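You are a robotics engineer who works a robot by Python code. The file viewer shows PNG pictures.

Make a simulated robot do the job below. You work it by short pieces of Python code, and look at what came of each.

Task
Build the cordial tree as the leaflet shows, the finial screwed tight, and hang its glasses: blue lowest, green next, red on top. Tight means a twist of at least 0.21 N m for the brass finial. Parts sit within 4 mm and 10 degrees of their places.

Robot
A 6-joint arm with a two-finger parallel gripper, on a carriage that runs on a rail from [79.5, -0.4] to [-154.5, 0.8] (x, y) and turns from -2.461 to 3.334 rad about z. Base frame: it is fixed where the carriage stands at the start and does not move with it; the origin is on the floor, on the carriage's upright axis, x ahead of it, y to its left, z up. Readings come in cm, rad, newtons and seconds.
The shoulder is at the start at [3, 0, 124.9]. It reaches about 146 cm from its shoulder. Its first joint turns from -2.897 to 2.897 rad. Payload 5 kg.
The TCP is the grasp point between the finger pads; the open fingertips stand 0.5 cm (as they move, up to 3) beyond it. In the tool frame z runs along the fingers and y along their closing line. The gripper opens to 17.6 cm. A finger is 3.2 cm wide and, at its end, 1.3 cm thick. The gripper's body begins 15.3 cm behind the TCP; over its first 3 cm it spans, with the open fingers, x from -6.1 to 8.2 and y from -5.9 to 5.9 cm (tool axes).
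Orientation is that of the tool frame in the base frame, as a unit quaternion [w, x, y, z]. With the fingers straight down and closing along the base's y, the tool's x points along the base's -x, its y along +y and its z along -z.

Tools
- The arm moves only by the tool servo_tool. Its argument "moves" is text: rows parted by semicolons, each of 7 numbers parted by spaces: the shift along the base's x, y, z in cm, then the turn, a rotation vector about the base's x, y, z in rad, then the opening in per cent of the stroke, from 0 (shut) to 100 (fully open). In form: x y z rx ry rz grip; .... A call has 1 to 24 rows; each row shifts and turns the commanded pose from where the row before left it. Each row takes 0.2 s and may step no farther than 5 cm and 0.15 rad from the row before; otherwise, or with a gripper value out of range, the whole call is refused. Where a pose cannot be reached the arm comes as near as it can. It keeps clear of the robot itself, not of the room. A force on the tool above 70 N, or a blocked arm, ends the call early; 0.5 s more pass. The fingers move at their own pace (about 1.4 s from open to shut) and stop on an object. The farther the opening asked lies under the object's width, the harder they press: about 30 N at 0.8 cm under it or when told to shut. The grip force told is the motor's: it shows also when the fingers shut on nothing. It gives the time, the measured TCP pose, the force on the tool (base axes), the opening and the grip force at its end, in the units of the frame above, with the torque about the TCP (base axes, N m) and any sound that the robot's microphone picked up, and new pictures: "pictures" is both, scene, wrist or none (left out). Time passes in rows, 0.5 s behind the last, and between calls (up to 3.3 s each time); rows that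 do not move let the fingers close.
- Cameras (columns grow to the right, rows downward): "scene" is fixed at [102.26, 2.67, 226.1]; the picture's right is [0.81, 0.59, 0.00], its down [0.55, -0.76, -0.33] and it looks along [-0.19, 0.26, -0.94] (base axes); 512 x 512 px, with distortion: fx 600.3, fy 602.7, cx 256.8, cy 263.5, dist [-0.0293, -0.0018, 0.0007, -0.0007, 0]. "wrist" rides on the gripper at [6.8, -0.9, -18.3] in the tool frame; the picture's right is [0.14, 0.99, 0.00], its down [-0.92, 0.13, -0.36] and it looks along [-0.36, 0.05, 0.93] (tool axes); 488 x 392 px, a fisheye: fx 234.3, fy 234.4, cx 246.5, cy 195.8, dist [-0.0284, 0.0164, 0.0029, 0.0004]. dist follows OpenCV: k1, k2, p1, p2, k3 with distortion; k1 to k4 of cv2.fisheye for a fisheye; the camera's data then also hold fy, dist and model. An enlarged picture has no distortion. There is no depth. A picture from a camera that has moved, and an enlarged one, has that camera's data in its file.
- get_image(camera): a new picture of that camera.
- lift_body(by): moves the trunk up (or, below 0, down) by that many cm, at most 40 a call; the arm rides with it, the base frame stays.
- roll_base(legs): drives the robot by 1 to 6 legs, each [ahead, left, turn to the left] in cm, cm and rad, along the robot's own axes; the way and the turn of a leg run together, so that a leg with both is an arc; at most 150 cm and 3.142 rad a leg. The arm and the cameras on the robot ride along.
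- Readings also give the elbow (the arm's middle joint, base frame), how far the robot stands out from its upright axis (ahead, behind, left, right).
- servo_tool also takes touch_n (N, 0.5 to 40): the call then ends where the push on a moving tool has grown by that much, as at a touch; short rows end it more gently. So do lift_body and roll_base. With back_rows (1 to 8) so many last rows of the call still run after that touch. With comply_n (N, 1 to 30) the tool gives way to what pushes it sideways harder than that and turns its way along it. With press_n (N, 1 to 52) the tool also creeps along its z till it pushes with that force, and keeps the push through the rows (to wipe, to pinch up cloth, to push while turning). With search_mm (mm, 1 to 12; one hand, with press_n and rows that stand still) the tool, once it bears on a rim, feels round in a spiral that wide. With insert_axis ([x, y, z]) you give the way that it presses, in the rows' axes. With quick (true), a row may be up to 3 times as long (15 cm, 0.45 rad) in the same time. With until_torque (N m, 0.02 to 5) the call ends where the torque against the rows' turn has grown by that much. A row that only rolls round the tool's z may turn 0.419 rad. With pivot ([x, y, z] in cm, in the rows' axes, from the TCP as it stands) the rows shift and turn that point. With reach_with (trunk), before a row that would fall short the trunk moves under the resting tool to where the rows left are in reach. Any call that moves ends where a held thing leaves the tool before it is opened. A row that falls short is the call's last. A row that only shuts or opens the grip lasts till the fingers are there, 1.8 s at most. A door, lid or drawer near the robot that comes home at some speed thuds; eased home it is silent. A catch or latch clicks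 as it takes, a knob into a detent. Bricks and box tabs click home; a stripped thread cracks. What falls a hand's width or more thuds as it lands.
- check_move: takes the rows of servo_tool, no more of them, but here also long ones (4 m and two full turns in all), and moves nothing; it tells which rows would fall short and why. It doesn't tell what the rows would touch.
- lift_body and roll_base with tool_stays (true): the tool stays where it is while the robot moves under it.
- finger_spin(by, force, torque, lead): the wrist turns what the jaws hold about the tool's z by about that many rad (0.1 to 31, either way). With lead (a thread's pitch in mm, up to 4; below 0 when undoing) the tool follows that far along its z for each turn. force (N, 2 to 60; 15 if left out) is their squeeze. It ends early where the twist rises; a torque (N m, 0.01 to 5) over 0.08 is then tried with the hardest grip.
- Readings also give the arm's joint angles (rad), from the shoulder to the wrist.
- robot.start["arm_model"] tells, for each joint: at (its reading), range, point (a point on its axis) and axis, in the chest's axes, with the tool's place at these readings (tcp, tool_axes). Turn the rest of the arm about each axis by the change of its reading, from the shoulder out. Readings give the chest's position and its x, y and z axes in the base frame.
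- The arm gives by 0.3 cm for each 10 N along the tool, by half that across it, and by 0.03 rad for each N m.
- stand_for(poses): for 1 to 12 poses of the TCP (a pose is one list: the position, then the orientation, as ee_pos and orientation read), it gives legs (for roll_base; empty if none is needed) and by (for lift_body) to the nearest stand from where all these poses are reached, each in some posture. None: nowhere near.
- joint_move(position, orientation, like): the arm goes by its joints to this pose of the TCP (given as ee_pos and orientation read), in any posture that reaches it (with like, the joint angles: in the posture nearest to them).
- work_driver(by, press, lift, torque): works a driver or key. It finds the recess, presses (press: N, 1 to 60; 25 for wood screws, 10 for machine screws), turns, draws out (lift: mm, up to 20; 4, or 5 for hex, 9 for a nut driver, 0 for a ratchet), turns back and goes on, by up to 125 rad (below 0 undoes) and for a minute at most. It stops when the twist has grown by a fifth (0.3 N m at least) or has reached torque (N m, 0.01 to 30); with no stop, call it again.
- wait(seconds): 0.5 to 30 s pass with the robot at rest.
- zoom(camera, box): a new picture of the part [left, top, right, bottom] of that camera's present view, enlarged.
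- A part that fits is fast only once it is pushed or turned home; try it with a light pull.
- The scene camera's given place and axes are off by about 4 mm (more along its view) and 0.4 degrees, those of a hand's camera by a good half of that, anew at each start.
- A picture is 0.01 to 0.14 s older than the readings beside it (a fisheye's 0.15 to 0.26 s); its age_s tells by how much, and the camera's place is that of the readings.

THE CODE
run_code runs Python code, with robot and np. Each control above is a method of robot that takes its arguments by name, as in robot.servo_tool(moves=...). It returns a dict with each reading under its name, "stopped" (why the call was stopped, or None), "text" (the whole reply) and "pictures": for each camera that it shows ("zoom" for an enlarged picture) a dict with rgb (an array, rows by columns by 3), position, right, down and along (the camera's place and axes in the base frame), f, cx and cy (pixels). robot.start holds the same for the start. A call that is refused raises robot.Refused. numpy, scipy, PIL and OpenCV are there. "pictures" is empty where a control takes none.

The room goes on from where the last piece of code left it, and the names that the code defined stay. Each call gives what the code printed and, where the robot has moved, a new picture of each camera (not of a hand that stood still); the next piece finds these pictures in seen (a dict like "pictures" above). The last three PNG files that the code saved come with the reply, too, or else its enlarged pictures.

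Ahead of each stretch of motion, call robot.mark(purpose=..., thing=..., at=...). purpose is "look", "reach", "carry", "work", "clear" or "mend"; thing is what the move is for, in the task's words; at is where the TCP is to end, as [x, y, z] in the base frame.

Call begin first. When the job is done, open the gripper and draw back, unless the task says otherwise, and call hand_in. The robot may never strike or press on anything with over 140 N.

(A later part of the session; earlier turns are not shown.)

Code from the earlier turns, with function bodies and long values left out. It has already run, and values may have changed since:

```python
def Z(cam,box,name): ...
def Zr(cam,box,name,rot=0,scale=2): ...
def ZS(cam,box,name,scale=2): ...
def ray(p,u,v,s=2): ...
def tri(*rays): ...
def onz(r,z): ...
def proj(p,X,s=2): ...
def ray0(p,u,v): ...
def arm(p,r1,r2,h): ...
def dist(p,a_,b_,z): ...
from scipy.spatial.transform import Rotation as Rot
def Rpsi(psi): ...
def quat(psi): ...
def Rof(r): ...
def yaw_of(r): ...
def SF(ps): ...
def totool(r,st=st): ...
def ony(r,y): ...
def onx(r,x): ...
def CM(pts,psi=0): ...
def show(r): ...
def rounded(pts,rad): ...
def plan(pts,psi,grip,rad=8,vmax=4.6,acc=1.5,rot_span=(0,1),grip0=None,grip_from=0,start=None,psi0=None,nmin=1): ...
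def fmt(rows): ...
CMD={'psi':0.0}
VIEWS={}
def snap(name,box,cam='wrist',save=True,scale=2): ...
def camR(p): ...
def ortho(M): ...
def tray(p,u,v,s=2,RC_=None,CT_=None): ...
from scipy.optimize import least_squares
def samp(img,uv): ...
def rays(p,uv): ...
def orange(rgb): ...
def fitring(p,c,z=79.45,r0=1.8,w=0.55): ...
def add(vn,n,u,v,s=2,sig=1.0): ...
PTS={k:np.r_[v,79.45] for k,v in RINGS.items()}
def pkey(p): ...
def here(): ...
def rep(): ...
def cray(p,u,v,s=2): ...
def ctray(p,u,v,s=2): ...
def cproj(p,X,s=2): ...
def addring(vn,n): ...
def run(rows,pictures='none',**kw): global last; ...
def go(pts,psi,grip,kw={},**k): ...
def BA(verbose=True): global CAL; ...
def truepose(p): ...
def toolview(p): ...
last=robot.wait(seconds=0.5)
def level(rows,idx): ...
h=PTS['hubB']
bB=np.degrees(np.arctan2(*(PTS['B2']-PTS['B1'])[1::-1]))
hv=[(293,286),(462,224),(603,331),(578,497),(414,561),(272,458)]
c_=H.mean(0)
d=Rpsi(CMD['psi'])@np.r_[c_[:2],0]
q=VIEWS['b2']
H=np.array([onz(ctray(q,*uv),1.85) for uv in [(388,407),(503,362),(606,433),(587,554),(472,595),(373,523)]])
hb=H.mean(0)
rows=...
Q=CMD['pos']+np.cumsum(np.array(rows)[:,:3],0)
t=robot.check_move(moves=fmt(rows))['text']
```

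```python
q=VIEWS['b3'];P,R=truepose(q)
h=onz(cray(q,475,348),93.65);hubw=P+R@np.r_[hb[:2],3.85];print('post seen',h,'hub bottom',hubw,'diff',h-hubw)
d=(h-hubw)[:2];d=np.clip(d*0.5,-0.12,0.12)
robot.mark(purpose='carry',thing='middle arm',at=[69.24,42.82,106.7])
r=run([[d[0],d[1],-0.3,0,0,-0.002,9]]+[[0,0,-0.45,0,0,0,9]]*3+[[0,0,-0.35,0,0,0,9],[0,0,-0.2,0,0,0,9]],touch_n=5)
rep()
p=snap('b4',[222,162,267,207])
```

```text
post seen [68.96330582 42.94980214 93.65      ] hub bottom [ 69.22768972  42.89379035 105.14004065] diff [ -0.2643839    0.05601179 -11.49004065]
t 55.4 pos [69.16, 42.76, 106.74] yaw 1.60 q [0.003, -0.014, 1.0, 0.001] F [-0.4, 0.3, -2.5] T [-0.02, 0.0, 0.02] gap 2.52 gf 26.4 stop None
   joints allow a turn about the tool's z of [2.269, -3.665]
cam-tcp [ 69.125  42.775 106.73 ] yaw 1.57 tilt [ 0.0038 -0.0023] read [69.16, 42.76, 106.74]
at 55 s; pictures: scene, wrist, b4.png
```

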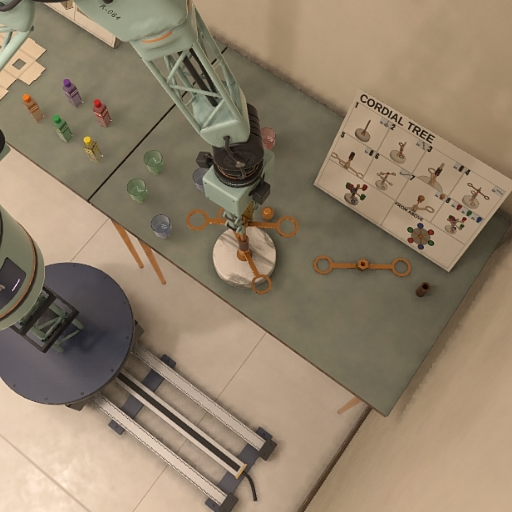

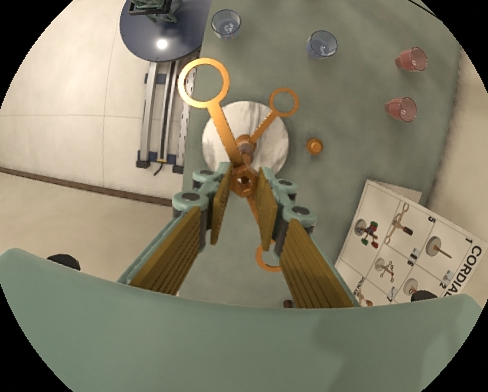

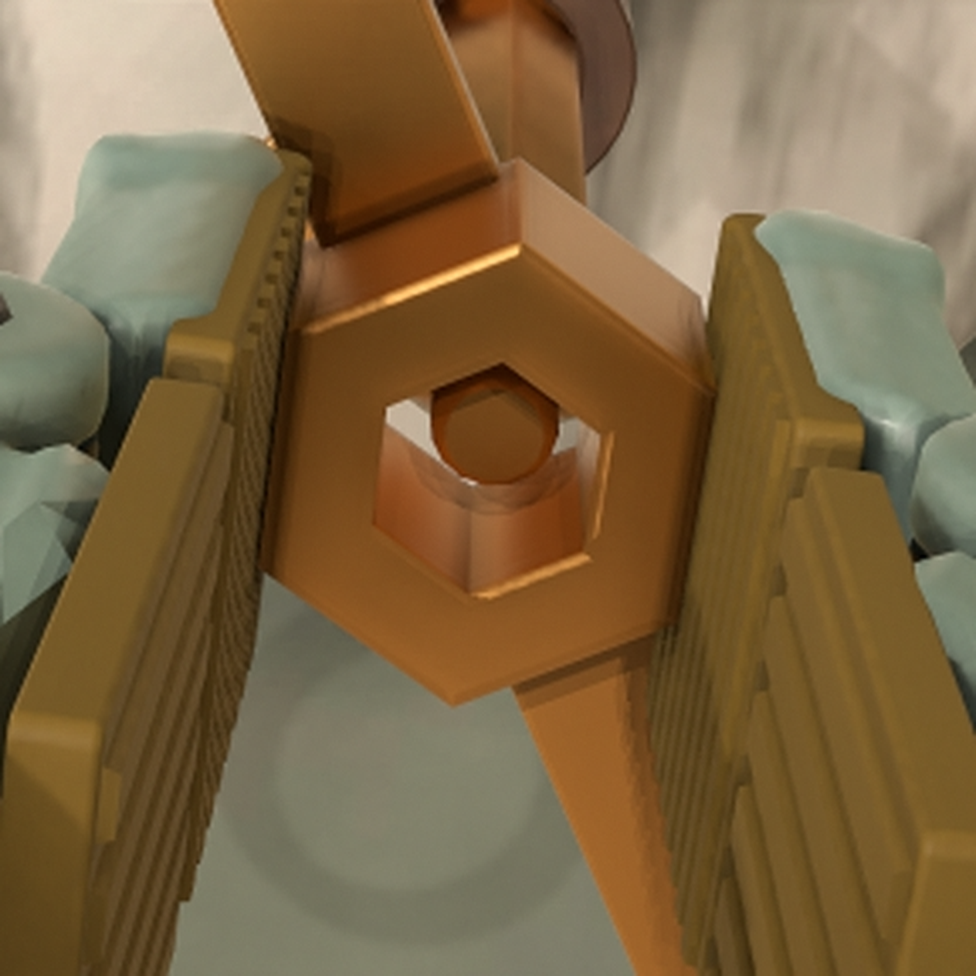

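```python
q=VIEWS['b4'];t_=onz(ctray(q,495,433),2.63);print(t_,t_-hb)
d=Rpsi(1.5)@np.r_[(t_-hb)[:2],0];print(d)
robot.mark(purpose='carry',thing='middle arm',at=[69.16,42.8,97.5])
r=run([[d[0]*0.6,d[1]*0.6,-0.3,0,0,0,9],[0,0,-0.3,0,0,0,9],[0,0,-0.4,0,0,0,9]]+[[0,0,-0.5,0,0,0,9]]*15+[[0,0,-0.3,0,0,0,9]]*5,touch_n=12,comply_n=2)
rep()
p=snap('b5',[190,110,330,250])
```

```text
[0.11025083 0.05400952 2.63      ] [0.03596425 0.0278304  0.78      ]
[-0.03668044  0.02687943  0.        ]
t 60.6 pos [69.23, 42.94, 97.48] yaw 1.15 q [0.003, -0.01, 1.0, 0.001] F [0.0, -0.2, 1.7] T [0.01, 0.04, 0.0] gap 2.52 gf 27.0 stop stopped in row 23: the force on the tool changed by as much as was asked; the commanded pose now lies on the row's line, as far along as the tool got
   joints allow a turn about the tool's z of [2.269, -3.84]
   stopped in row 23 the force on the tool changed by as much as was asked; the commanded pose now lies on the row's line, as far along as the tool got
clock: 60.6
ee_pos: [69.23, 42.94, 97.48]
orientation: [0.003, -0.01, 1.0, 0.001]
force: [0.0, -0.2, 1.7]
ft_torque: [0.01, 0.04, 0.0]
finger_gap: 2.52
finger_force: 27.0
joint angles: [-0.764, 0.838, 0.0, 2.175, -0.01, 0.122, 0.756]
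elbow: [60.93, 35.4, 176.64]
joints allow a turn about the tool's z of: [2.269, -3.84]
trunk travel left (down, up): [-33.4, 1.6]
robot x, y, heading: [21.27, -0.04, -0.002]
stands out: [81.3, 198.8, 49.4, 24.7]
chest position: [21.25, 0.02, 136.67]
chest axes: [[1.0, -0.0002, 0.0], [0.0002, 1.0, 0.0], [0.0, 0.0, 1.0]]
stopped in row 23: the force on the tool changed by as much as was asked; the commanded pose now lies on the row's line, as far along as the tool got
cam-tcp [69.147 42.895 97.49 ] yaw 1.06 tilt [ 0.0054 -0.0036] read [69.23, 42.94, 97.48]
at 61 s; pictures: scene, wrist, b5.png
```

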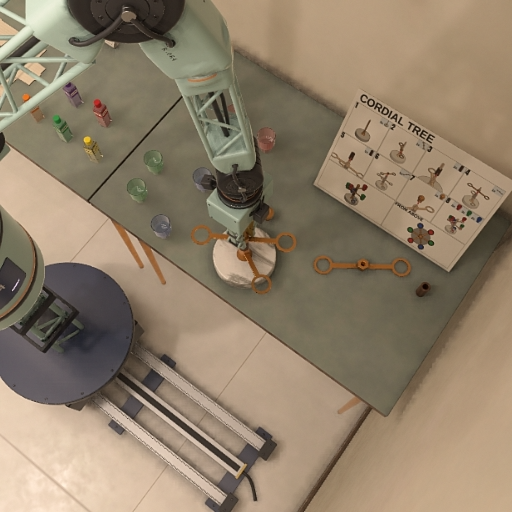

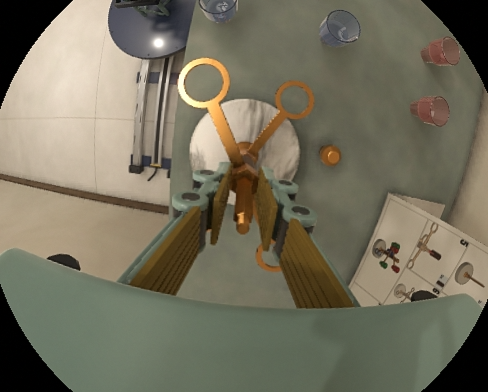

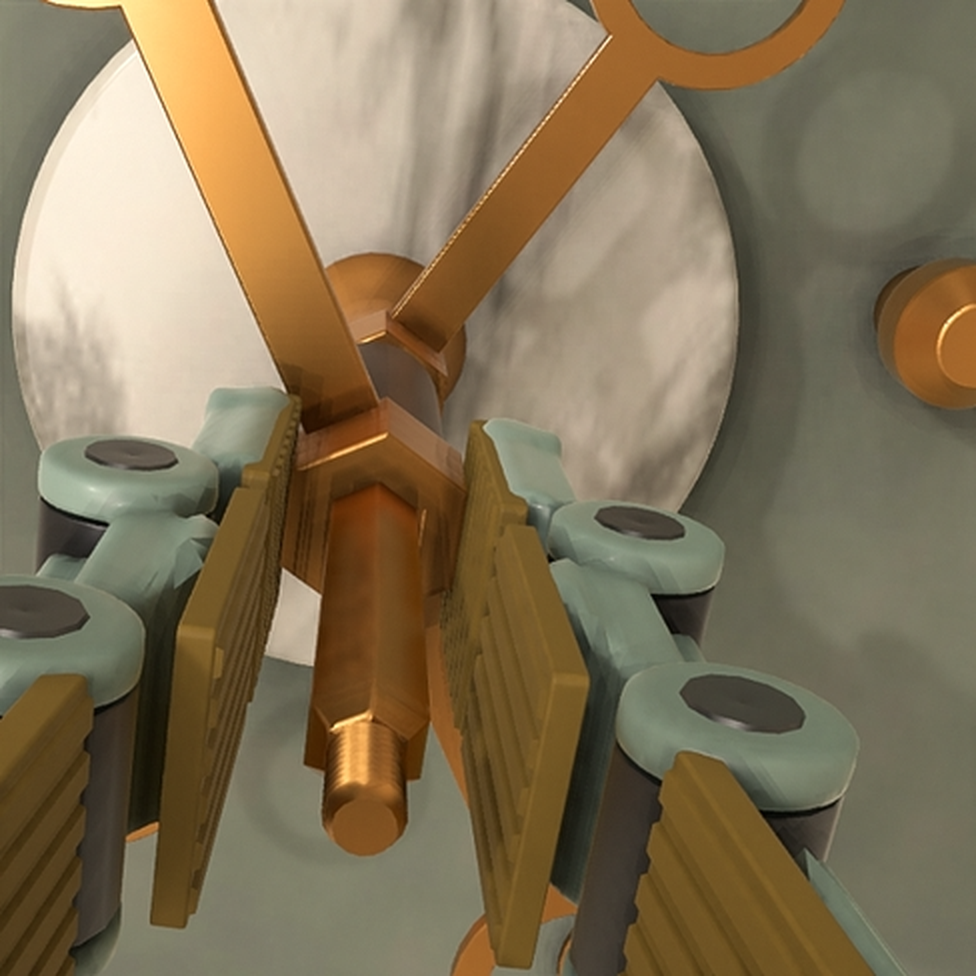

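```python
BA(False);print({k:PTS[k].round(2) for k in ('sp2','hubC','C1','C2','fin','tip')},CAL['CT'])
CMD['pos']=np.array([69.17,42.87,97.48]);CMD['psi']=1.15
robot.mark(purpose='clear',thing='middle arm',at=[69.17,42.87,97.48])
r=run([[0,0,0,0,0,0,26]])
s=PTS['sp2']
robot.mark(purpose='reach',thing='second spacer',at=[float(s[0]),float(s[1]),85.2])
rows=plan([(69.17,42.87,101),(79,43.5,102.5),(s[0],s[1],99),(s[0],s[1],85.2)],1.15,26,rad=[2.5,5,9],start=CMD['pos'],vmax=4.4,acc=1.0)
rows[6][3]=-0.002;rows[6][4]=0.003
Q=CMD['pos']+np.cumsum(np.array(rows)[:,:3],0);print(Q.round(1))
t=robot.check_move(moves=fmt(rows))['text'];print(t)
if t.startswith('every'):
    r=run(rows);rep()
    p=snap('t1',[205,150,290,235])
```

```text
{'sp2': array([110.66,  61.99,  84.64]), 'hubC': array([94.78, 59.  , 81.69]), 'C1': array([86.53, 53.3 , 79.91]), 'C2': array([103.06,  64.64,  79.9 ]), 'fin': array([67.06, 55.75, 83.67]), 'tip': array([ 69.18,  42.82, 104.15])} [  6.86366775  -0.68395571 -18.27880953]
t 61.3 pos [69.23, 42.95, 97.48] yaw 1.15 q [0.003, -0.01, 1.0, 0.001] F [-0.1, 0.0, 0.0] T [0.02, -0.01, 0.01] gap 4.57 gf 0.1 stop None
   mean force [0.21, 0.26, 0.19]
   joints allow a turn about the tool's z of [2.269, -3.84]
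[[ 69.2  42.9  98.2]
 [ 69.4  42.9  99.8]
 [ 71.4  43.  101.3]
 [ 75.   43.3 101.9]
 [ 79.2  44.2 102.2]
 [ 83.1  45.9 102. ]
 [ 86.8  48.1 101.6]
 [ 90.6  50.2 101.2]
 [ 94.3  52.4 100.8]
 [ 98.   54.6 100.4]
 [101.7  56.8 100. ]
 [105.4  58.9  99.3]
 [108.6  60.8  97.2]
 [110.3  61.8  93.4]
 [110.7  62.   89.9]
 [110.7  62.   87.4]
 [110.7  62.   85.8]
 [110.7  62.   85.2]]
every row is in reach
t 65.4 pos [110.67, 61.85, 85.18] yaw 1.15 q [0.001, -0.01, 1.0, 0.002] F [-0.1, -0.3, 0.4] T [0.0, 0.0, 0.0] gap 4.57 gf 0.1 stop None
   joints allow a turn about the tool's z of [2.269, -3.491]
cam-tcp [110.669  61.92   85.325] yaw 1.07 tilt [0.0056 0.0002] read [110.67, 61.85, 85.18]
at 65 s; pictures: scene, wrist, t1.png
```

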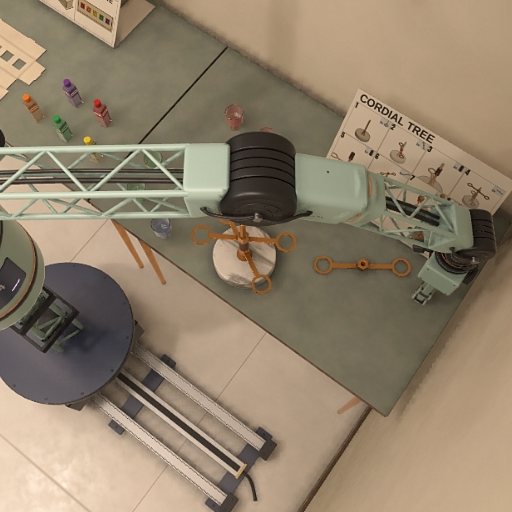

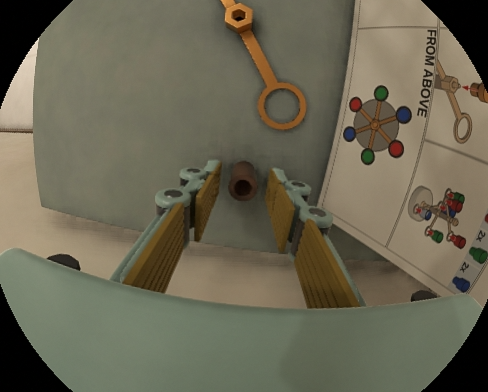

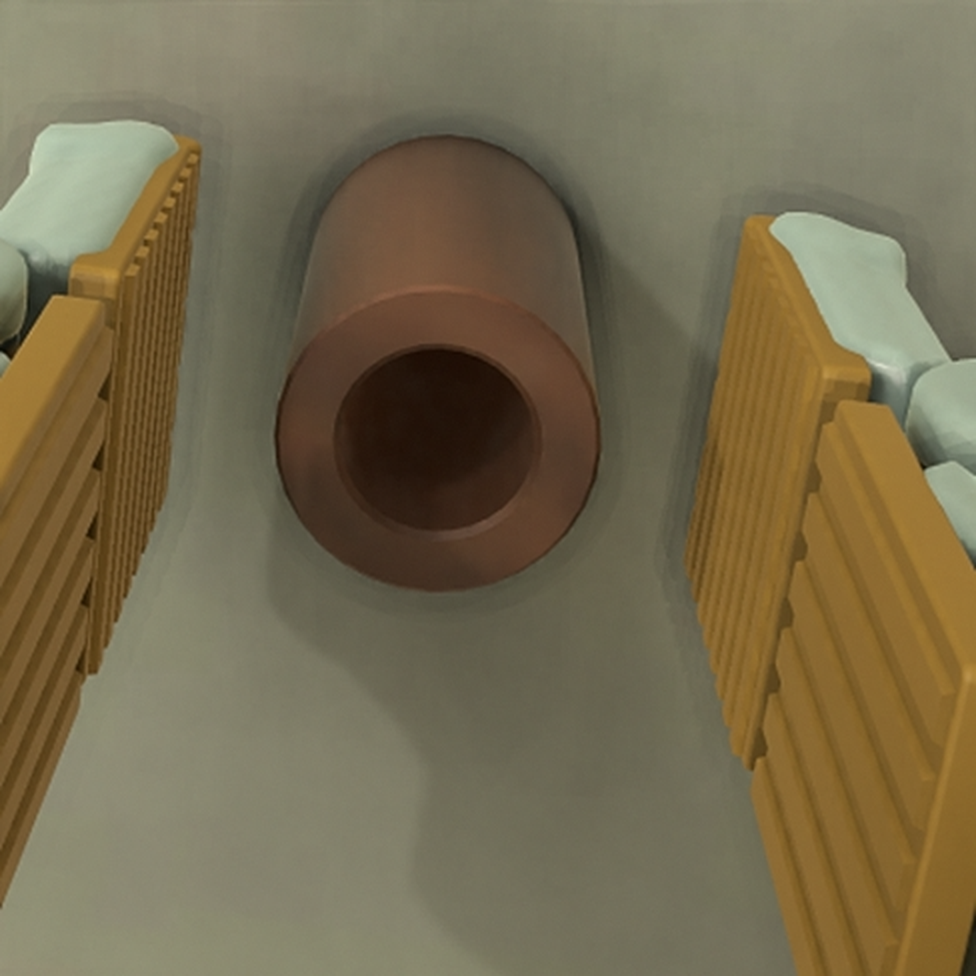

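```python
snap('t1_C2',[250,72,316,138],save=False);addring('t1_C2','C2');add('t1','sp2',438,439)
r=run([[-0.06,-0.05,0,0,0,0,20],[0,0,0,0,0,0,8]])
assert 2.3<r['finger_gap']<2.6
robot.mark(purpose='carry',thing='second spacer',at=[69.17,42.85,110.6])
c0=CMD['pos']
rows=plan([(c0[0],c0[1],99),(82,48.7,113),(69.18,42.85,112.5),(69.18,42.85,110.6)],1.15,8,rad=[8,7,1.8],start=c0,vmax=4.4,acc=0.95)
Q=CMD['pos']+np.cumsum(np.array(rows)[:,:3],0);print(Q.round(1)[-8:])
t=robot.check_move(moves=fmt(rows))['text'];print(t)
if t.startswith('every'):
    r=run(rows);rep()
    p=snap('t2',[212,125,282,205])
```

```text
t1_C2 C2 (array([102.965,  64.379,  79.897]), np.float64(1.813), np.float64(0.004))
t 66.3 pos [110.68, 61.84, 85.21] yaw 1.15 q [0.002, -0.01, 1.0, 0.002] F [0.2, 0.3, -0.7] T [0.04, 0.03, 0.04] gap 2.31 gf 25.6 stop None
   joints allow a turn about the tool's z of [2.269, -3.491]
[[ 86.2  50.6 110.9]
 [ 82.5  48.9 112.1]
 [ 78.7  47.2 112.7]
 [ 75.   45.5 112.7]
 [ 72.   44.1 112.6]
 [ 69.9  43.2 112.3]
 [ 69.2  42.9 111.1]
 [ 69.2  42.8 110.6]]
every row is in reach
t 70.6 pos [69.32, 42.79, 110.6] yaw 1.15 q [0.001, -0.01, 1.0, 0.002] F [-0.1, -0.4, 0.1] T [-0.04, 0.02, -0.01] gap 2.31 gf 25.5 stop None
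   joints allow a turn about the tool's z of [2.269, -3.665]
cam-tcp [ 69.195  42.858 110.724] yaw 1.06 tilt [ 0.0028 -0.0001] read [69.32, 42.79, 110.6]
at 71 s; pictures: scene, wrist, t2.png
```

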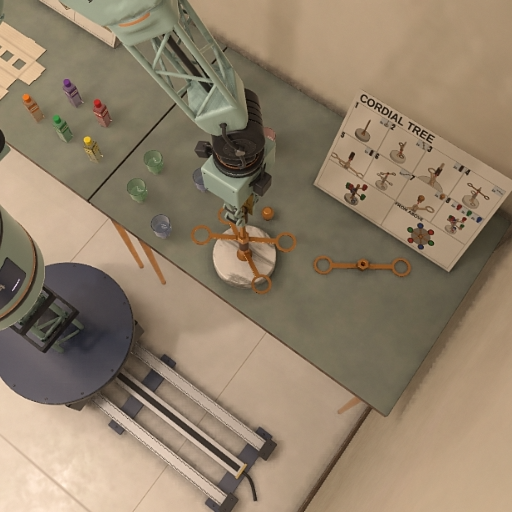

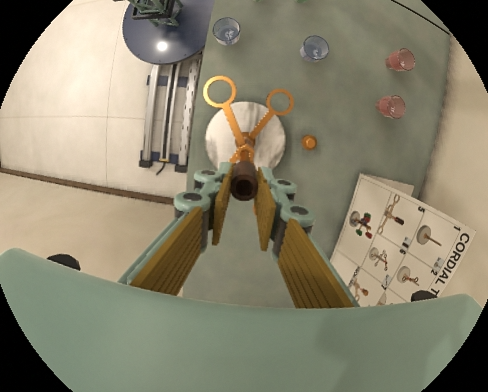

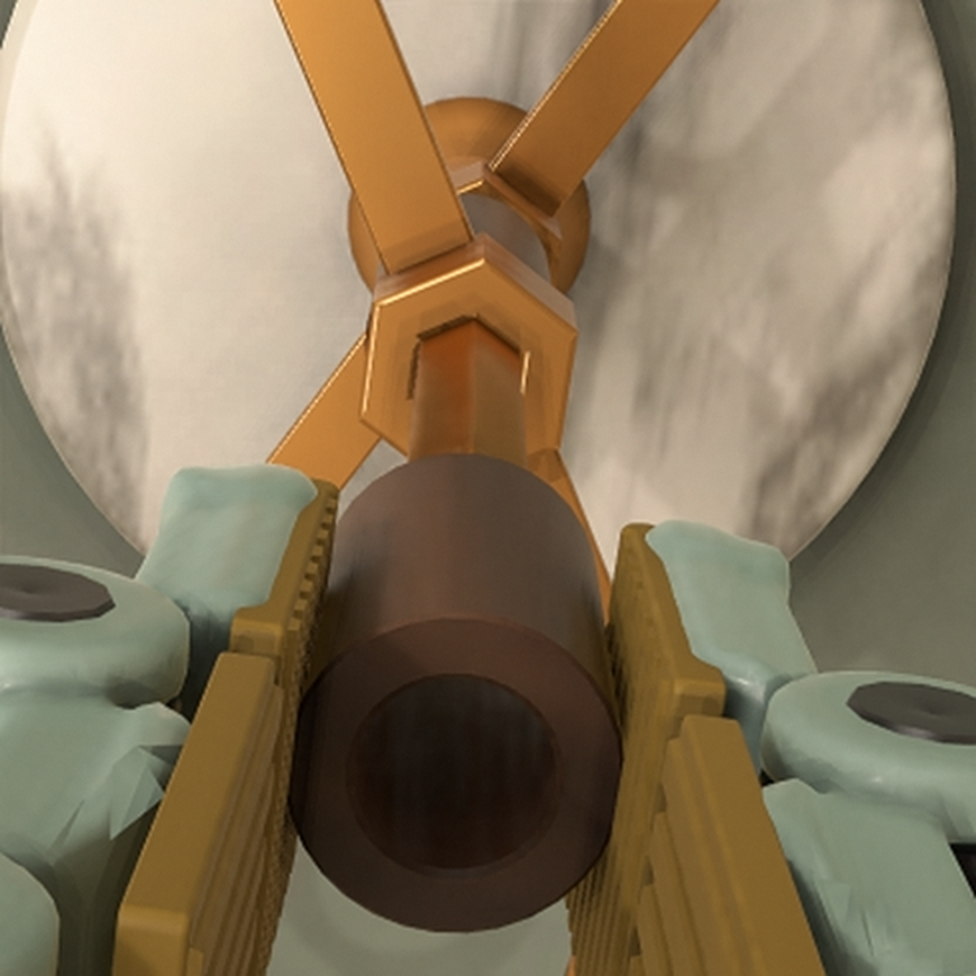

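```python
q=VIEWS['t2'];P,R=truepose(q)
sp=onz(ctray(q,454,771),0.6);h=onz(cray(q,468.5,375),95.65);w_=P+R@np.r_[sp[:2],5.6];print(sp,'post seen',h,'spacer bottom',w_,'diff',h-w_)
d=np.clip((h-w_)[:2]*0.4,-0.1,0.1)
robot.mark(purpose='carry',thing='second spacer',at=[69.22,42.85,101.2])
r=run([[d[0],d[1],-0.3,0,0,0,8]]+[[0,0,-0.5,0,0,0,8]]*3+[[0,0,-0.35,0,0,0,8]]*3+[[0,0,-0.5,0,0,0,8]]*12+[[0,0,-0.3,0,0,0,8]]*4,touch_n=12,comply_n=2)
rep()
p=snap('t3',[190,110,330,250])
```

```text
[ 0.15163945 -0.0026954   0.6       ] post seen [69.09639084 42.90476116 95.65      ] spacer bottom [ 69.04372899  42.86813722 105.12386118] diff [ 0.05266185  0.03662393 -9.47386118]
t 75.5 pos [69.15, 42.92, 101.29] yaw 1.15 q [0.002, -0.01, 1.0, 0.002] F [-0.4, -0.8, 0.9] T [-0.01, 0.03, 0.02] gap 2.31 gf 25.5 stop stopped in row 23: the force on the tool changed by as much as was asked; the commanded pose now lies on the row's line, as far along as the tool got
   joints allow a turn about the tool's z of [2.269, -3.665]
   stopped in row 23 the force on the tool changed by as much as was asked; the commanded pose now lies on the row's line, as far along as the tool got
clock: 75.5
ee_pos: [69.15, 42.92, 101.29]
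orientation: [0.002, -0.01, 1.0, 0.002]
force: [-0.4, -0.8, 0.9]
ft_torque: [-0.01, 0.03, 0.02]
finger_gap: 2.31
finger_force: 25.5
joint angles: [-0.763, 0.777, 0.0, 2.175, 0.003, 0.185, 0.74]
elbow: [59.75, 33.64, 179.81]
joints allow a turn about the tool's z of: [2.269, -3.665]
trunk travel left (down, up): [-33.4, 1.6]
robot x, y, heading: [21.27, -0.04, -0.002]
stands out: [81.3, 198.8, 49.6, 24.7]
chest position: [21.25, 0.01, 136.67]
chest axes: [[1.0, -0.0002, 0.0], [0.0002, 1.0, 0.0], [0.0, 0.0, 1.0]]
stopped in row 23: the force on the tool changed by as much as was asked; the commanded pose now lies on the row's line, as far along as the tool got
cam-tcp [ 69.175  42.943 101.339] yaw 1.12 tilt [0.0044 0.0009] read [69.15, 42.92, 101.29]
at 76 s; pictures: scene, wrist, t3.png
```

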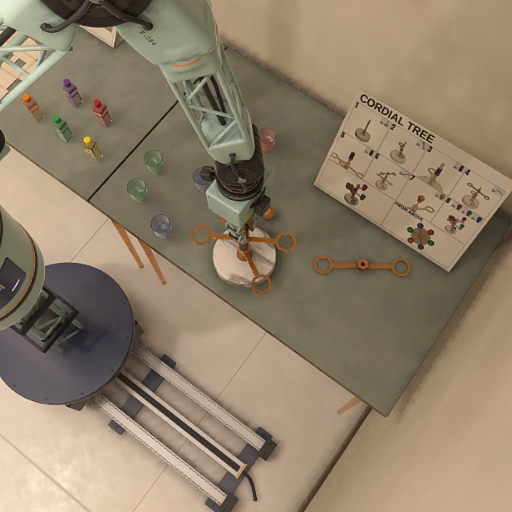

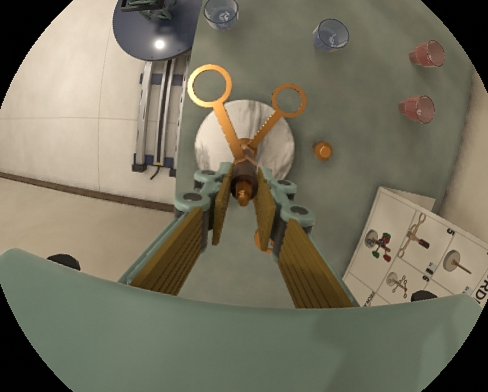

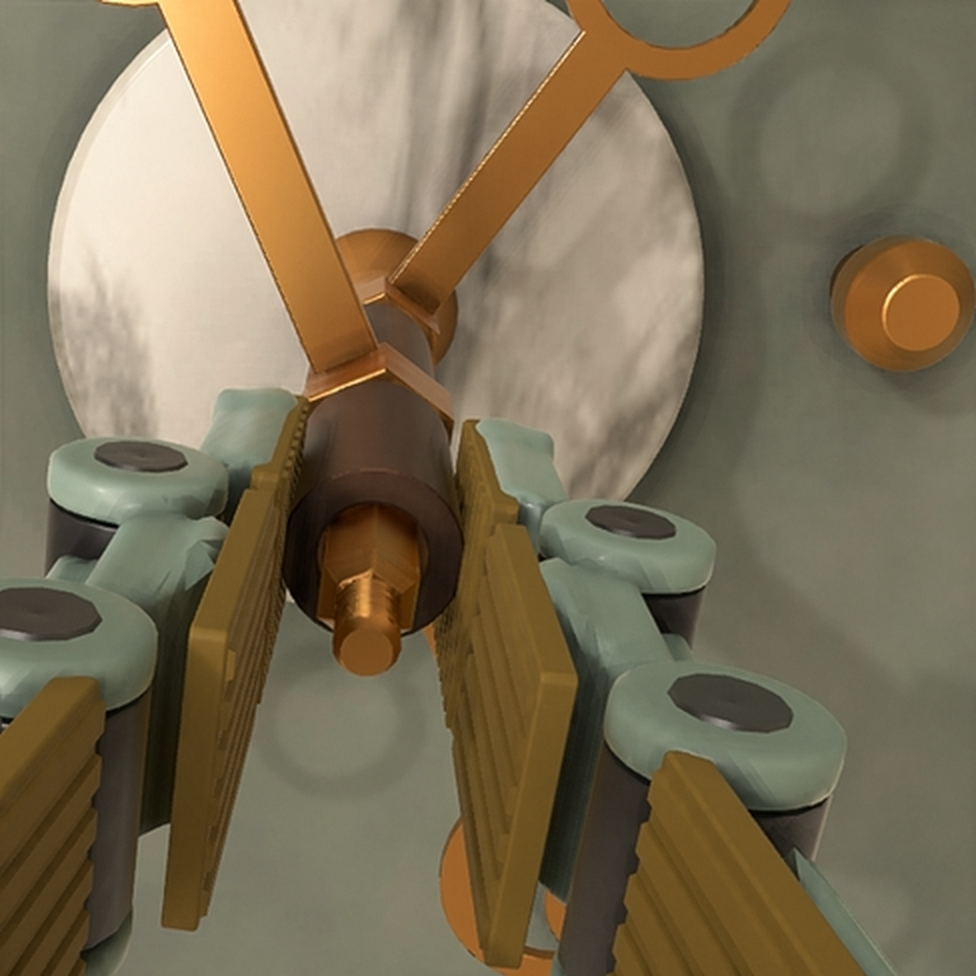

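```python
CMD['pos']=np.array([69.17,42.91,101.3]);CMD['psi']=1.15
robot.mark(purpose='clear',thing='second spacer',at=[69.17,42.91,101.3])
r=run([[0,0,0,0,0,0,26]])
h=PTS['hubC'];bC=np.degrees(np.arctan2(*(PTS['C2']-PTS['C1'])[1::-1]));print(h,bC)
robot.mark(purpose='reach',thing='top arm',at=[float(h[0]),float(h[1]),83.5])
rows=plan([(79,43.3,102.5),(h[0]-0.03,h[1],99),(h[0]-0.03,h[1],83.52)],bC-30,26,rad=[5,9],start=CMD['pos'],vmax=4.2,acc=1.0,rot_span=(0.3,0.9))
rows[5][3]=-0.002
Q=CMD['pos']+np.cumsum(np.array(rows)[:,:3],0);print(Q.round(1))
t=robot.check_move(moves=fmt(rows))['text'];print(t)
if t.startswith('every'):
    r=run(rows);rep()
    p=snap('c1',[205,150,290,235])
```

```text
t 76.0 pos [69.15, 42.93, 101.29] yaw 1.15 q [0.002, -0.01, 1.0, 0.002] F [0.7, 0.3, -0.3] T [0.04, 0.03, -0.03] gap 4.58 gf 0.1 stop None
   mean force [-0.35, -0.41, 0.44]
   joints allow a turn about the tool's z of [2.269, -3.665]
[94.78301019 58.99835619 81.68883128] 34.4374684382049
[[ 69.8  42.9 101.4]
 [ 71.4  43.  101.6]
 [ 74.   43.1 101.9]
 [ 77.5  43.7 102.2]
 [ 81.   45.5 102. ]
 [ 83.9  48.2 101.4]
 [ 86.8  51.  100.8]
 [ 89.6  53.8 100.1]
 [ 92.1  56.4  98.4]
 [ 94.   58.2  95.4]
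 [ 94.7  58.9  91.6]
 [ 94.8  59.   88.1]
 [ 94.8  59.   85.6]
 [ 94.8  59.   84.1]
 [ 94.8  59.   83.5]]
every row is in reach
t 79.4 pos [95.0, 58.97, 83.5] yaw 4.24 q [0.001, -0.037, 0.999, 0.001] F [0.5, 0.3, 0.1] T [-0.01, -0.02, 0.03] gap 4.51 gf 0.1 stop None
   joints allow a turn about the tool's z of [2.269, -3.491]
cam-tcp [94.827 59.191 83.595] yaw 4.17 tilt [0.0065 0.0022] read [95.0, 58.97, 83.5]
at 79 s; pictures: scene, wrist, c1.png
```

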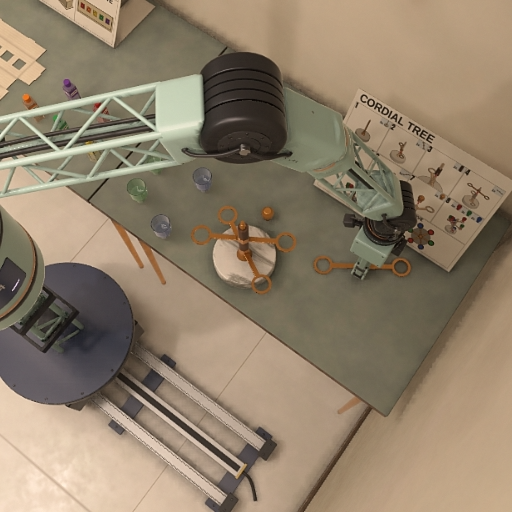

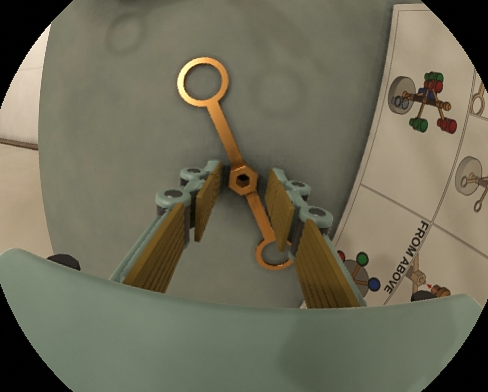

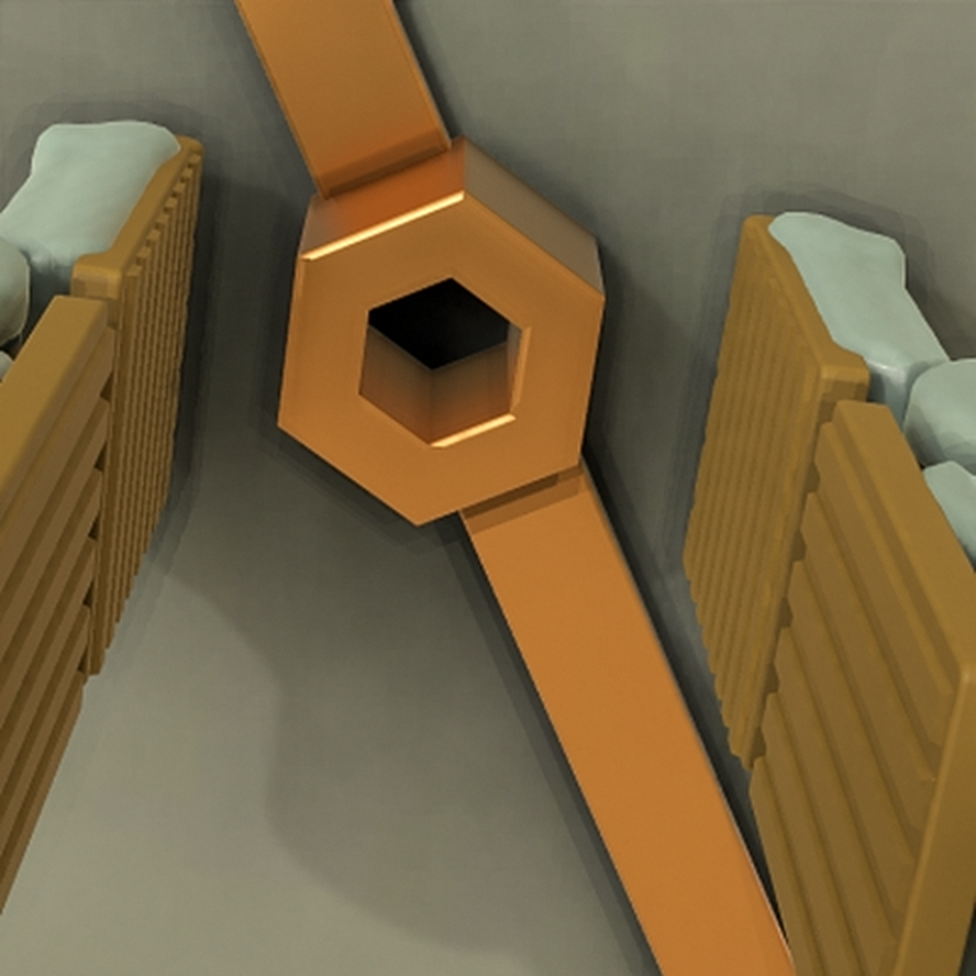

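```python
q=VIEWS['c1'];c_=onz(ctray(q,441,362),1.87);d=Rpsi(CMD['psi'])@np.r_[c_[:2],0];print(c_,d)
r=run([[d[0]*0.7,d[1]*0.7,-0.03,0,0,0,20],[0,0,0,0,0,0,9]])
assert 2.3<r['finger_gap']<2.7
p=snap('c2',[222,162,267,207])
robot.mark(purpose='carry',thing='top arm',at=[69.16,42.88,108.9])
c0=CMD['pos']
rows=plan([(c0[0],c0[1],111),(69.15,42.87,110.5),(69.15,42.87,108.9)],61.3,9,rad=[12,1.5],start=CMD['pos'],rot_span=(0.25,0.92),vmax=4.2,acc=0.9)
Q=CMD['pos']+np.cumsum(np.array(rows)[:,:3],0);print(np.c_[Q,np.degrees(np.cumsum(np.array(rows)[:,5]))].round(1))
t=robot.check_move(moves=fmt(rows))['text'];print(t)
if t.startswith('every'):
    r=run(rows);rep()
    p=snap('c3',[212,125,282,205])
```

```text
[ 0.31591573 -0.10520919  1.87      ] [-0.30682858 -0.12933653  0.        ]
t 80.2 pos [94.65, 58.94, 83.63] yaw 4.24 q [0.001, -0.037, 0.999, 0.002] F [1.0, -0.4, 0.4] T [-0.08, 0.08, 0.01] gap 2.51 gf 27.1 stop None
   joints allow a turn about the tool's z of [2.269, -3.491]
[[ 94.5  58.9  84.1   0. ]
 [ 94.5  58.9  85.5   0. ]
 [ 94.5  58.9  87.8   0. ]
 [ 94.5  58.9  90.9   0. ]
 [ 94.5  58.9  94.9   1.3]
 [ 94.5  58.9  98.8   4.7]
 [ 94.2  58.7 102.8   9.1]
 [ 93.   58.  106.4  14. ]
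 [ 90.7  56.5 109.2  19.5]
 [ 87.6  54.5 110.5  25.3]
 [ 84.2  52.4 110.8  31.2]
 [ 80.9  50.3 110.7  37. ]
 [ 77.6  48.2 110.7  42.5]
 [ 74.3  46.1 110.6  47.5]
 [ 71.7  44.5 110.6  51.9]
 [ 69.9  43.3 110.4  55.4]
 [ 69.2  42.9 109.4  56.9]
 [ 69.2  42.9 108.9  56.9]]
every row is in reach
t 84.1 pos [69.22, 42.95, 108.63] yaw 61.34 q [0.001, -0.51, 0.86, 0.001] F [0.2, -0.1, -2.4] T [0.05, 0.0, -0.03] gap 2.47 gf 27.4 stop None
   joints allow a turn about the tool's z of [3.316, -2.618]
cam-tcp [ 69.202  43.011 108.73 ] yaw 61.15 tilt [0.0017 0.0001] read [69.22, 42.95, 108.63]
at 84 s; pictures: scene, wrist, c2.png, c3.png
```

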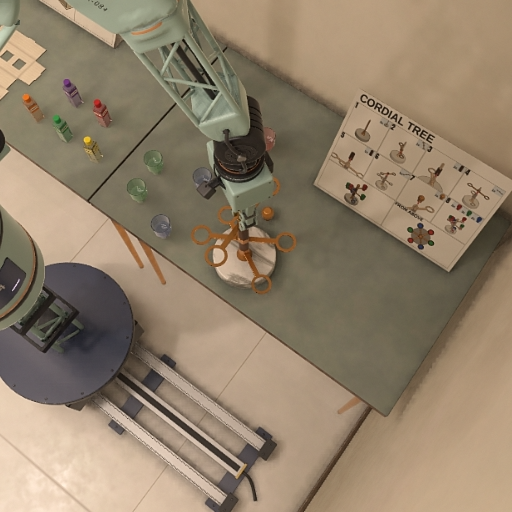

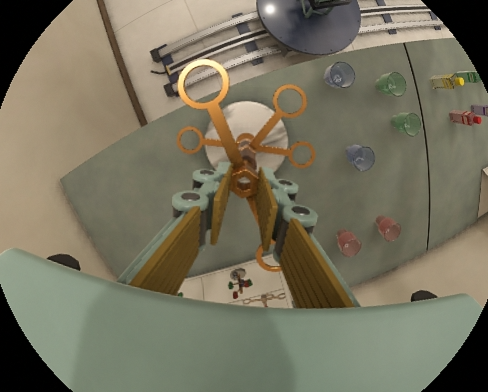

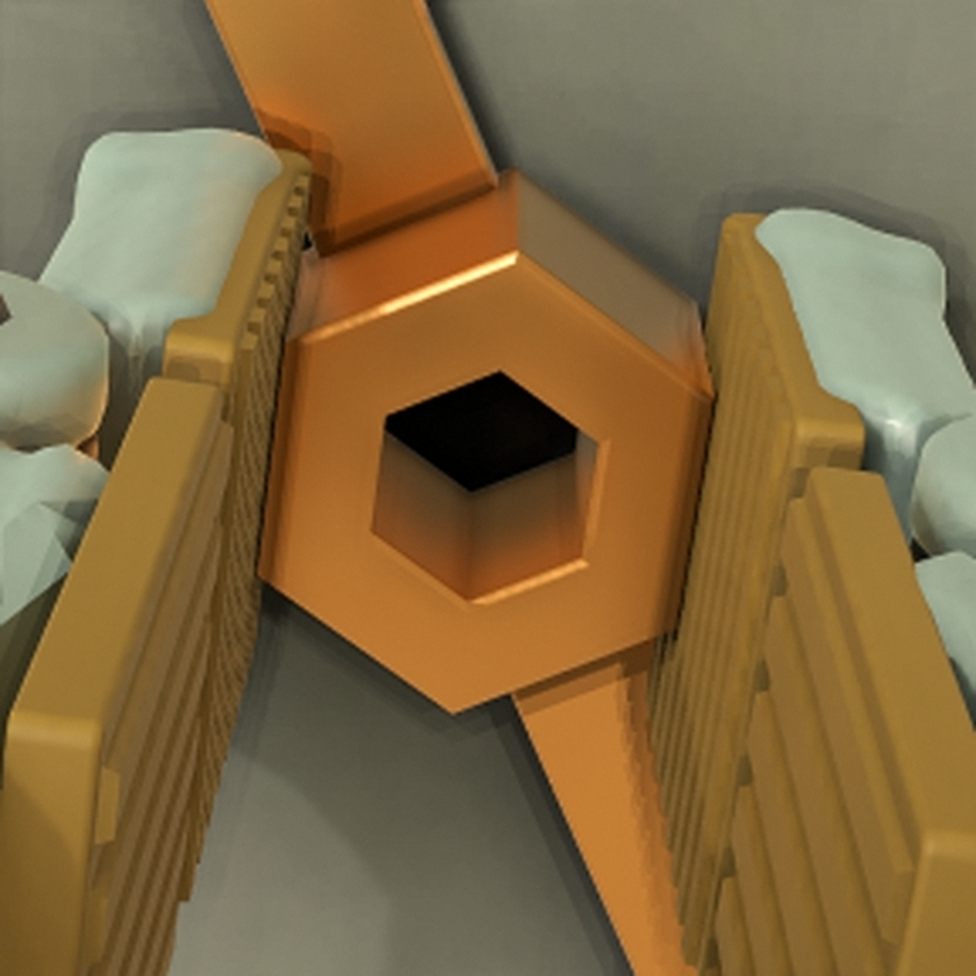

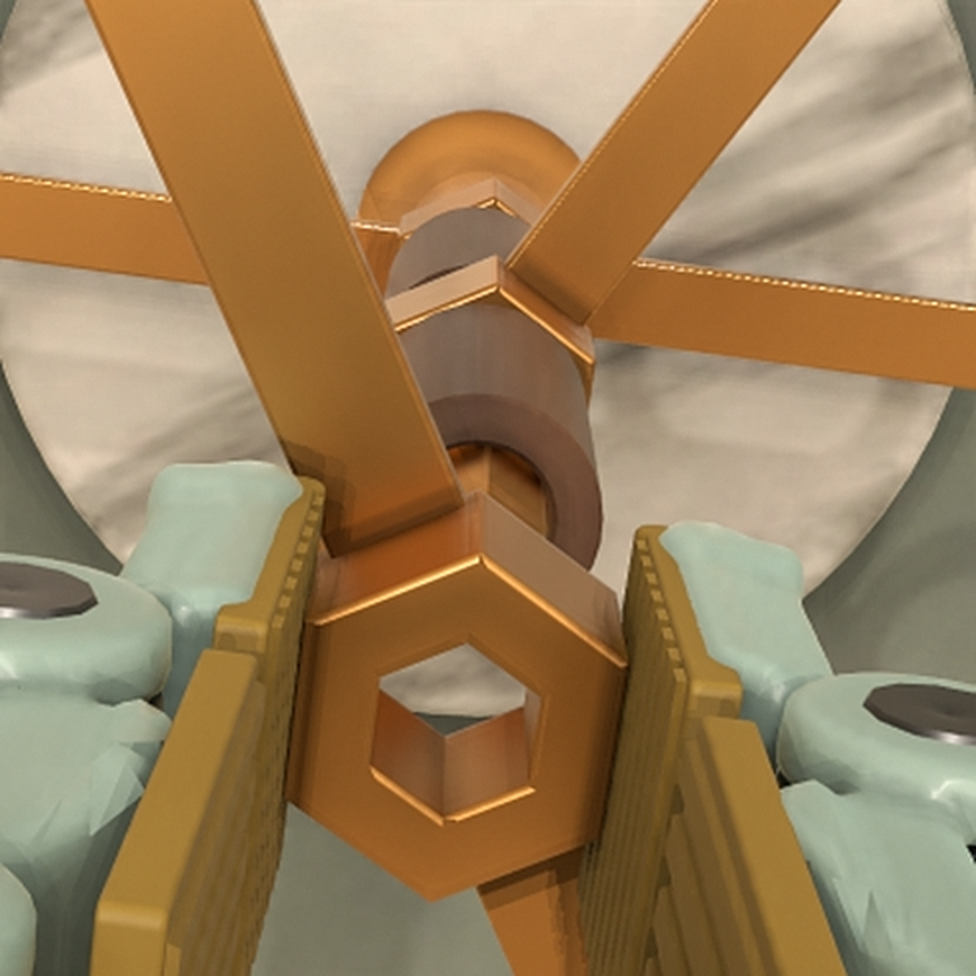

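```python
q=VIEWS['c2'];H=np.array([onz(ctray(q,*uv),1.87) for uv in [(386,415),(501,371),(603,442),(585,562),(471,602),(371,531)]]);hb=H.mean(0);print(hb)
q=VIEWS['c3'];P,R=truepose(q)
E_=np.array([onz(cray(q,*uv),100.65)[:2] for uv in [(604,515),(478,393),(430,402),(565,428),(591,566)]])
o=least_squares(lambda c:np.linalg.norm(E_-c,axis=1)-1.24,[69.15,42.85]);hubw=P+R@np.r_[hb[:2],3.87];print('post seen',o.x,o.fun.round(3),'hub',hubw,o.x-hubw[:2])
snap('c3_g',[315,52,435,182],save=False);snap('c3_r',[325,195,415,270],save=False)
d=np.clip((o.x-hubw[:2])*0.55,-0.15,0.15)
robot.mark(purpose='carry',thing='top arm',at=[69.15,42.87,106.7])
r=run([[d[0],d[1],-0.25,0,0,0,9]]+[[0,0,-0.4,0,0,0,9]]*3+[[0,0,-0.3,0,0,0,9],[0,0,-0.2,0,0,0,9]],touch_n=5)
rep()
p=snap('c4',[222,162,267,207])
```

```text
[0.01829973 0.02145417 1.87      ]
post seen [69.02178605 42.97439945] [ 0.009 -0.001 -0.005  0.001 -0.012] hub [ 69.17390883  43.01132123 104.86045977] [-0.15212278 -0.03692178]
t 85.8 pos [69.16, 42.77, 106.95] yaw 61.34 q [0.001, -0.51, 0.86, 0.001] F [0.3, 0.2, -1.8] T [0.0, 0.01, 0.0] gap 2.47 gf 27.0 stop None
   joints allow a turn about the tool's z of [3.316, -2.618]
cam-tcp [ 69.077  42.791 106.961] yaw 61.28 tilt [0.0008 0.0017] read [69.16, 42.77, 106.95]
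at 86 s; pictures: scene, wrist, c4.png
```

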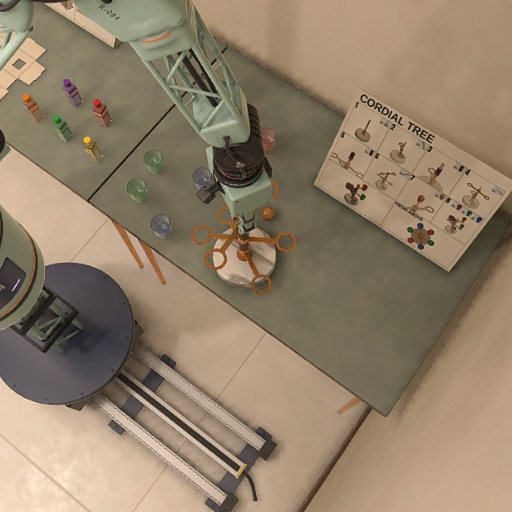

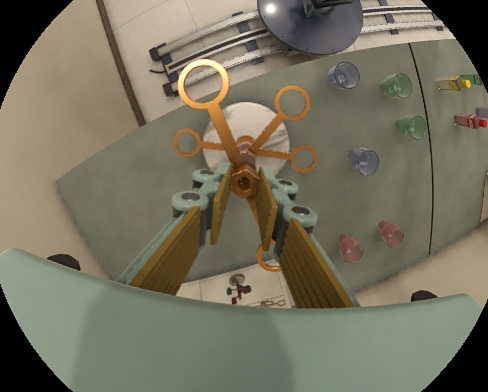

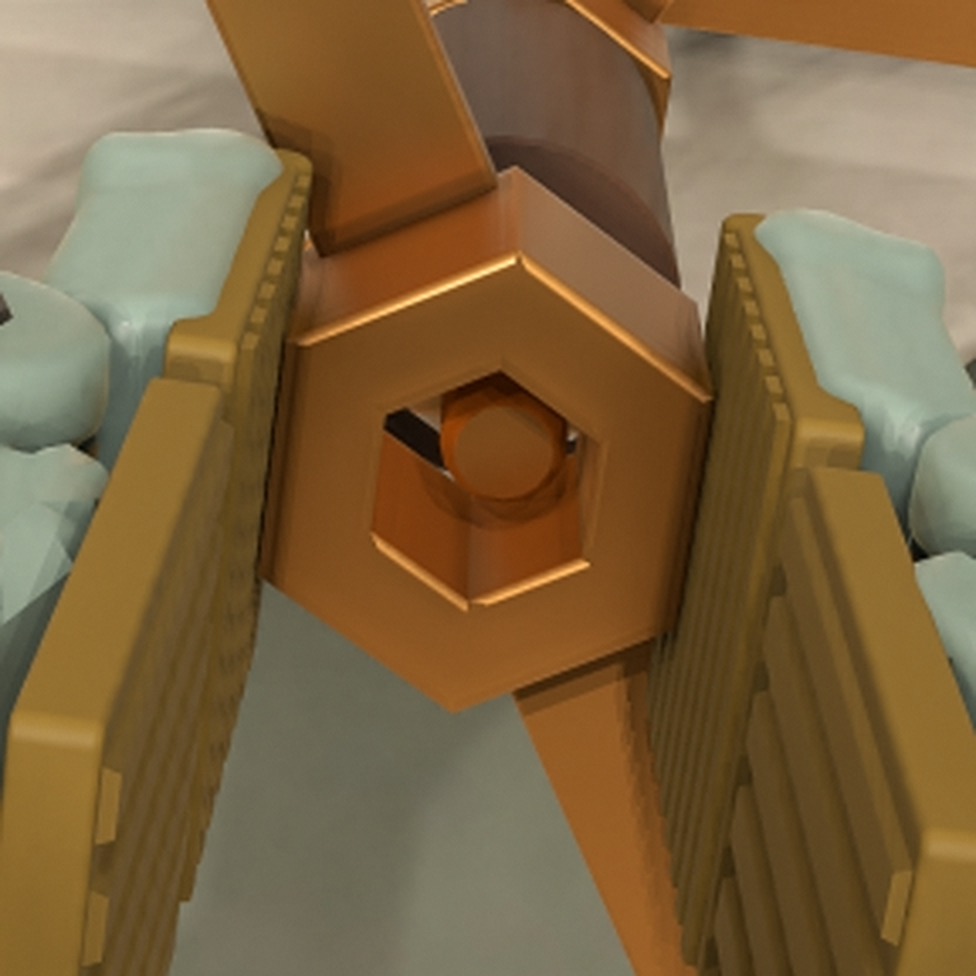

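```python
q=VIEWS['c4'];t_=onz(ctray(q,503,450),2.8);print(t_,t_-hb)
d=Rpsi(61.3)@np.r_[(t_-hb)[:2],0];print(d)
robot.mark(purpose='carry',thing='top arm',at=[69.08,42.88,104.5])
r=run([[d[0]*0.55,d[1]*0.55,-0.25,0,0,0,9]]+[[0,0,-0.3,0,0,0,9]]*9,touch_n=12,comply_n=2)
rep()
p=snap('c5',[205,145,290,230])
```

```text
[-0.0421981   0.12256405  2.8       ] [-0.06049783  0.10110989  0.93      ]
[-0.05963567  0.10162078  0.        ]
t 88.3 pos [69.06, 42.97, 104.54] yaw 61.34 q [0.001, -0.51, 0.86, 0.001] F [-1.0, 0.0, 1.5] T [0.03, 0.02, 0.03] gap 2.47 gf 27.3 stop stopped in row 10: the force on the tool changed by as much as was asked; the commanded pose now lies on the row's line, as far along as the tool got
   joints allow a turn about the tool's z of [3.316, -2.618]
   stopped in row 10 the force on the tool changed by as much as was asked; the commanded pose now lies on the row's line, as far along as the tool got
clock: 88.3
ee_pos: [69.06, 42.97, 104.54]
orientation: [0.001, -0.51, 0.86, 0.001]
force: [-1.0, 0.0, 1.5]
ft_torque: [0.03, 0.02, 0.03]
finger_gap: 2.47
finger_force: 27.3
joint angles: [-0.764, 0.721, 0.0, 2.178, 0.003, 0.237, -0.309]
elbow: [57.86, 31.84, 182.69]
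joints allow a turn about the tool's z of: [3.316, -2.618]
trunk travel left (down, up): [-33.4, 1.6]
robot x, y, heading: [21.27, -0.04, -0.002]
stands out: [81.3, 198.8, 49.7, 24.7]
chest position: [21.24, 0.01, 136.67]
chest axes: [[1.0, -0.0002, 0.0], [0.0002, 1.0, 0.0], [0.0, 0.0, 1.0]]
stopped in row 10: the force on the tool changed by as much as was asked; the commanded pose now lies on the row's line, as far along as the tool got
cam-tcp [ 69.121  42.927 104.584] yaw 61.23 tilt [ 0.0018 -0.0009] read [69.06, 42.97, 104.54]
at 88 s; pictures: scene, wrist, c5.png
```

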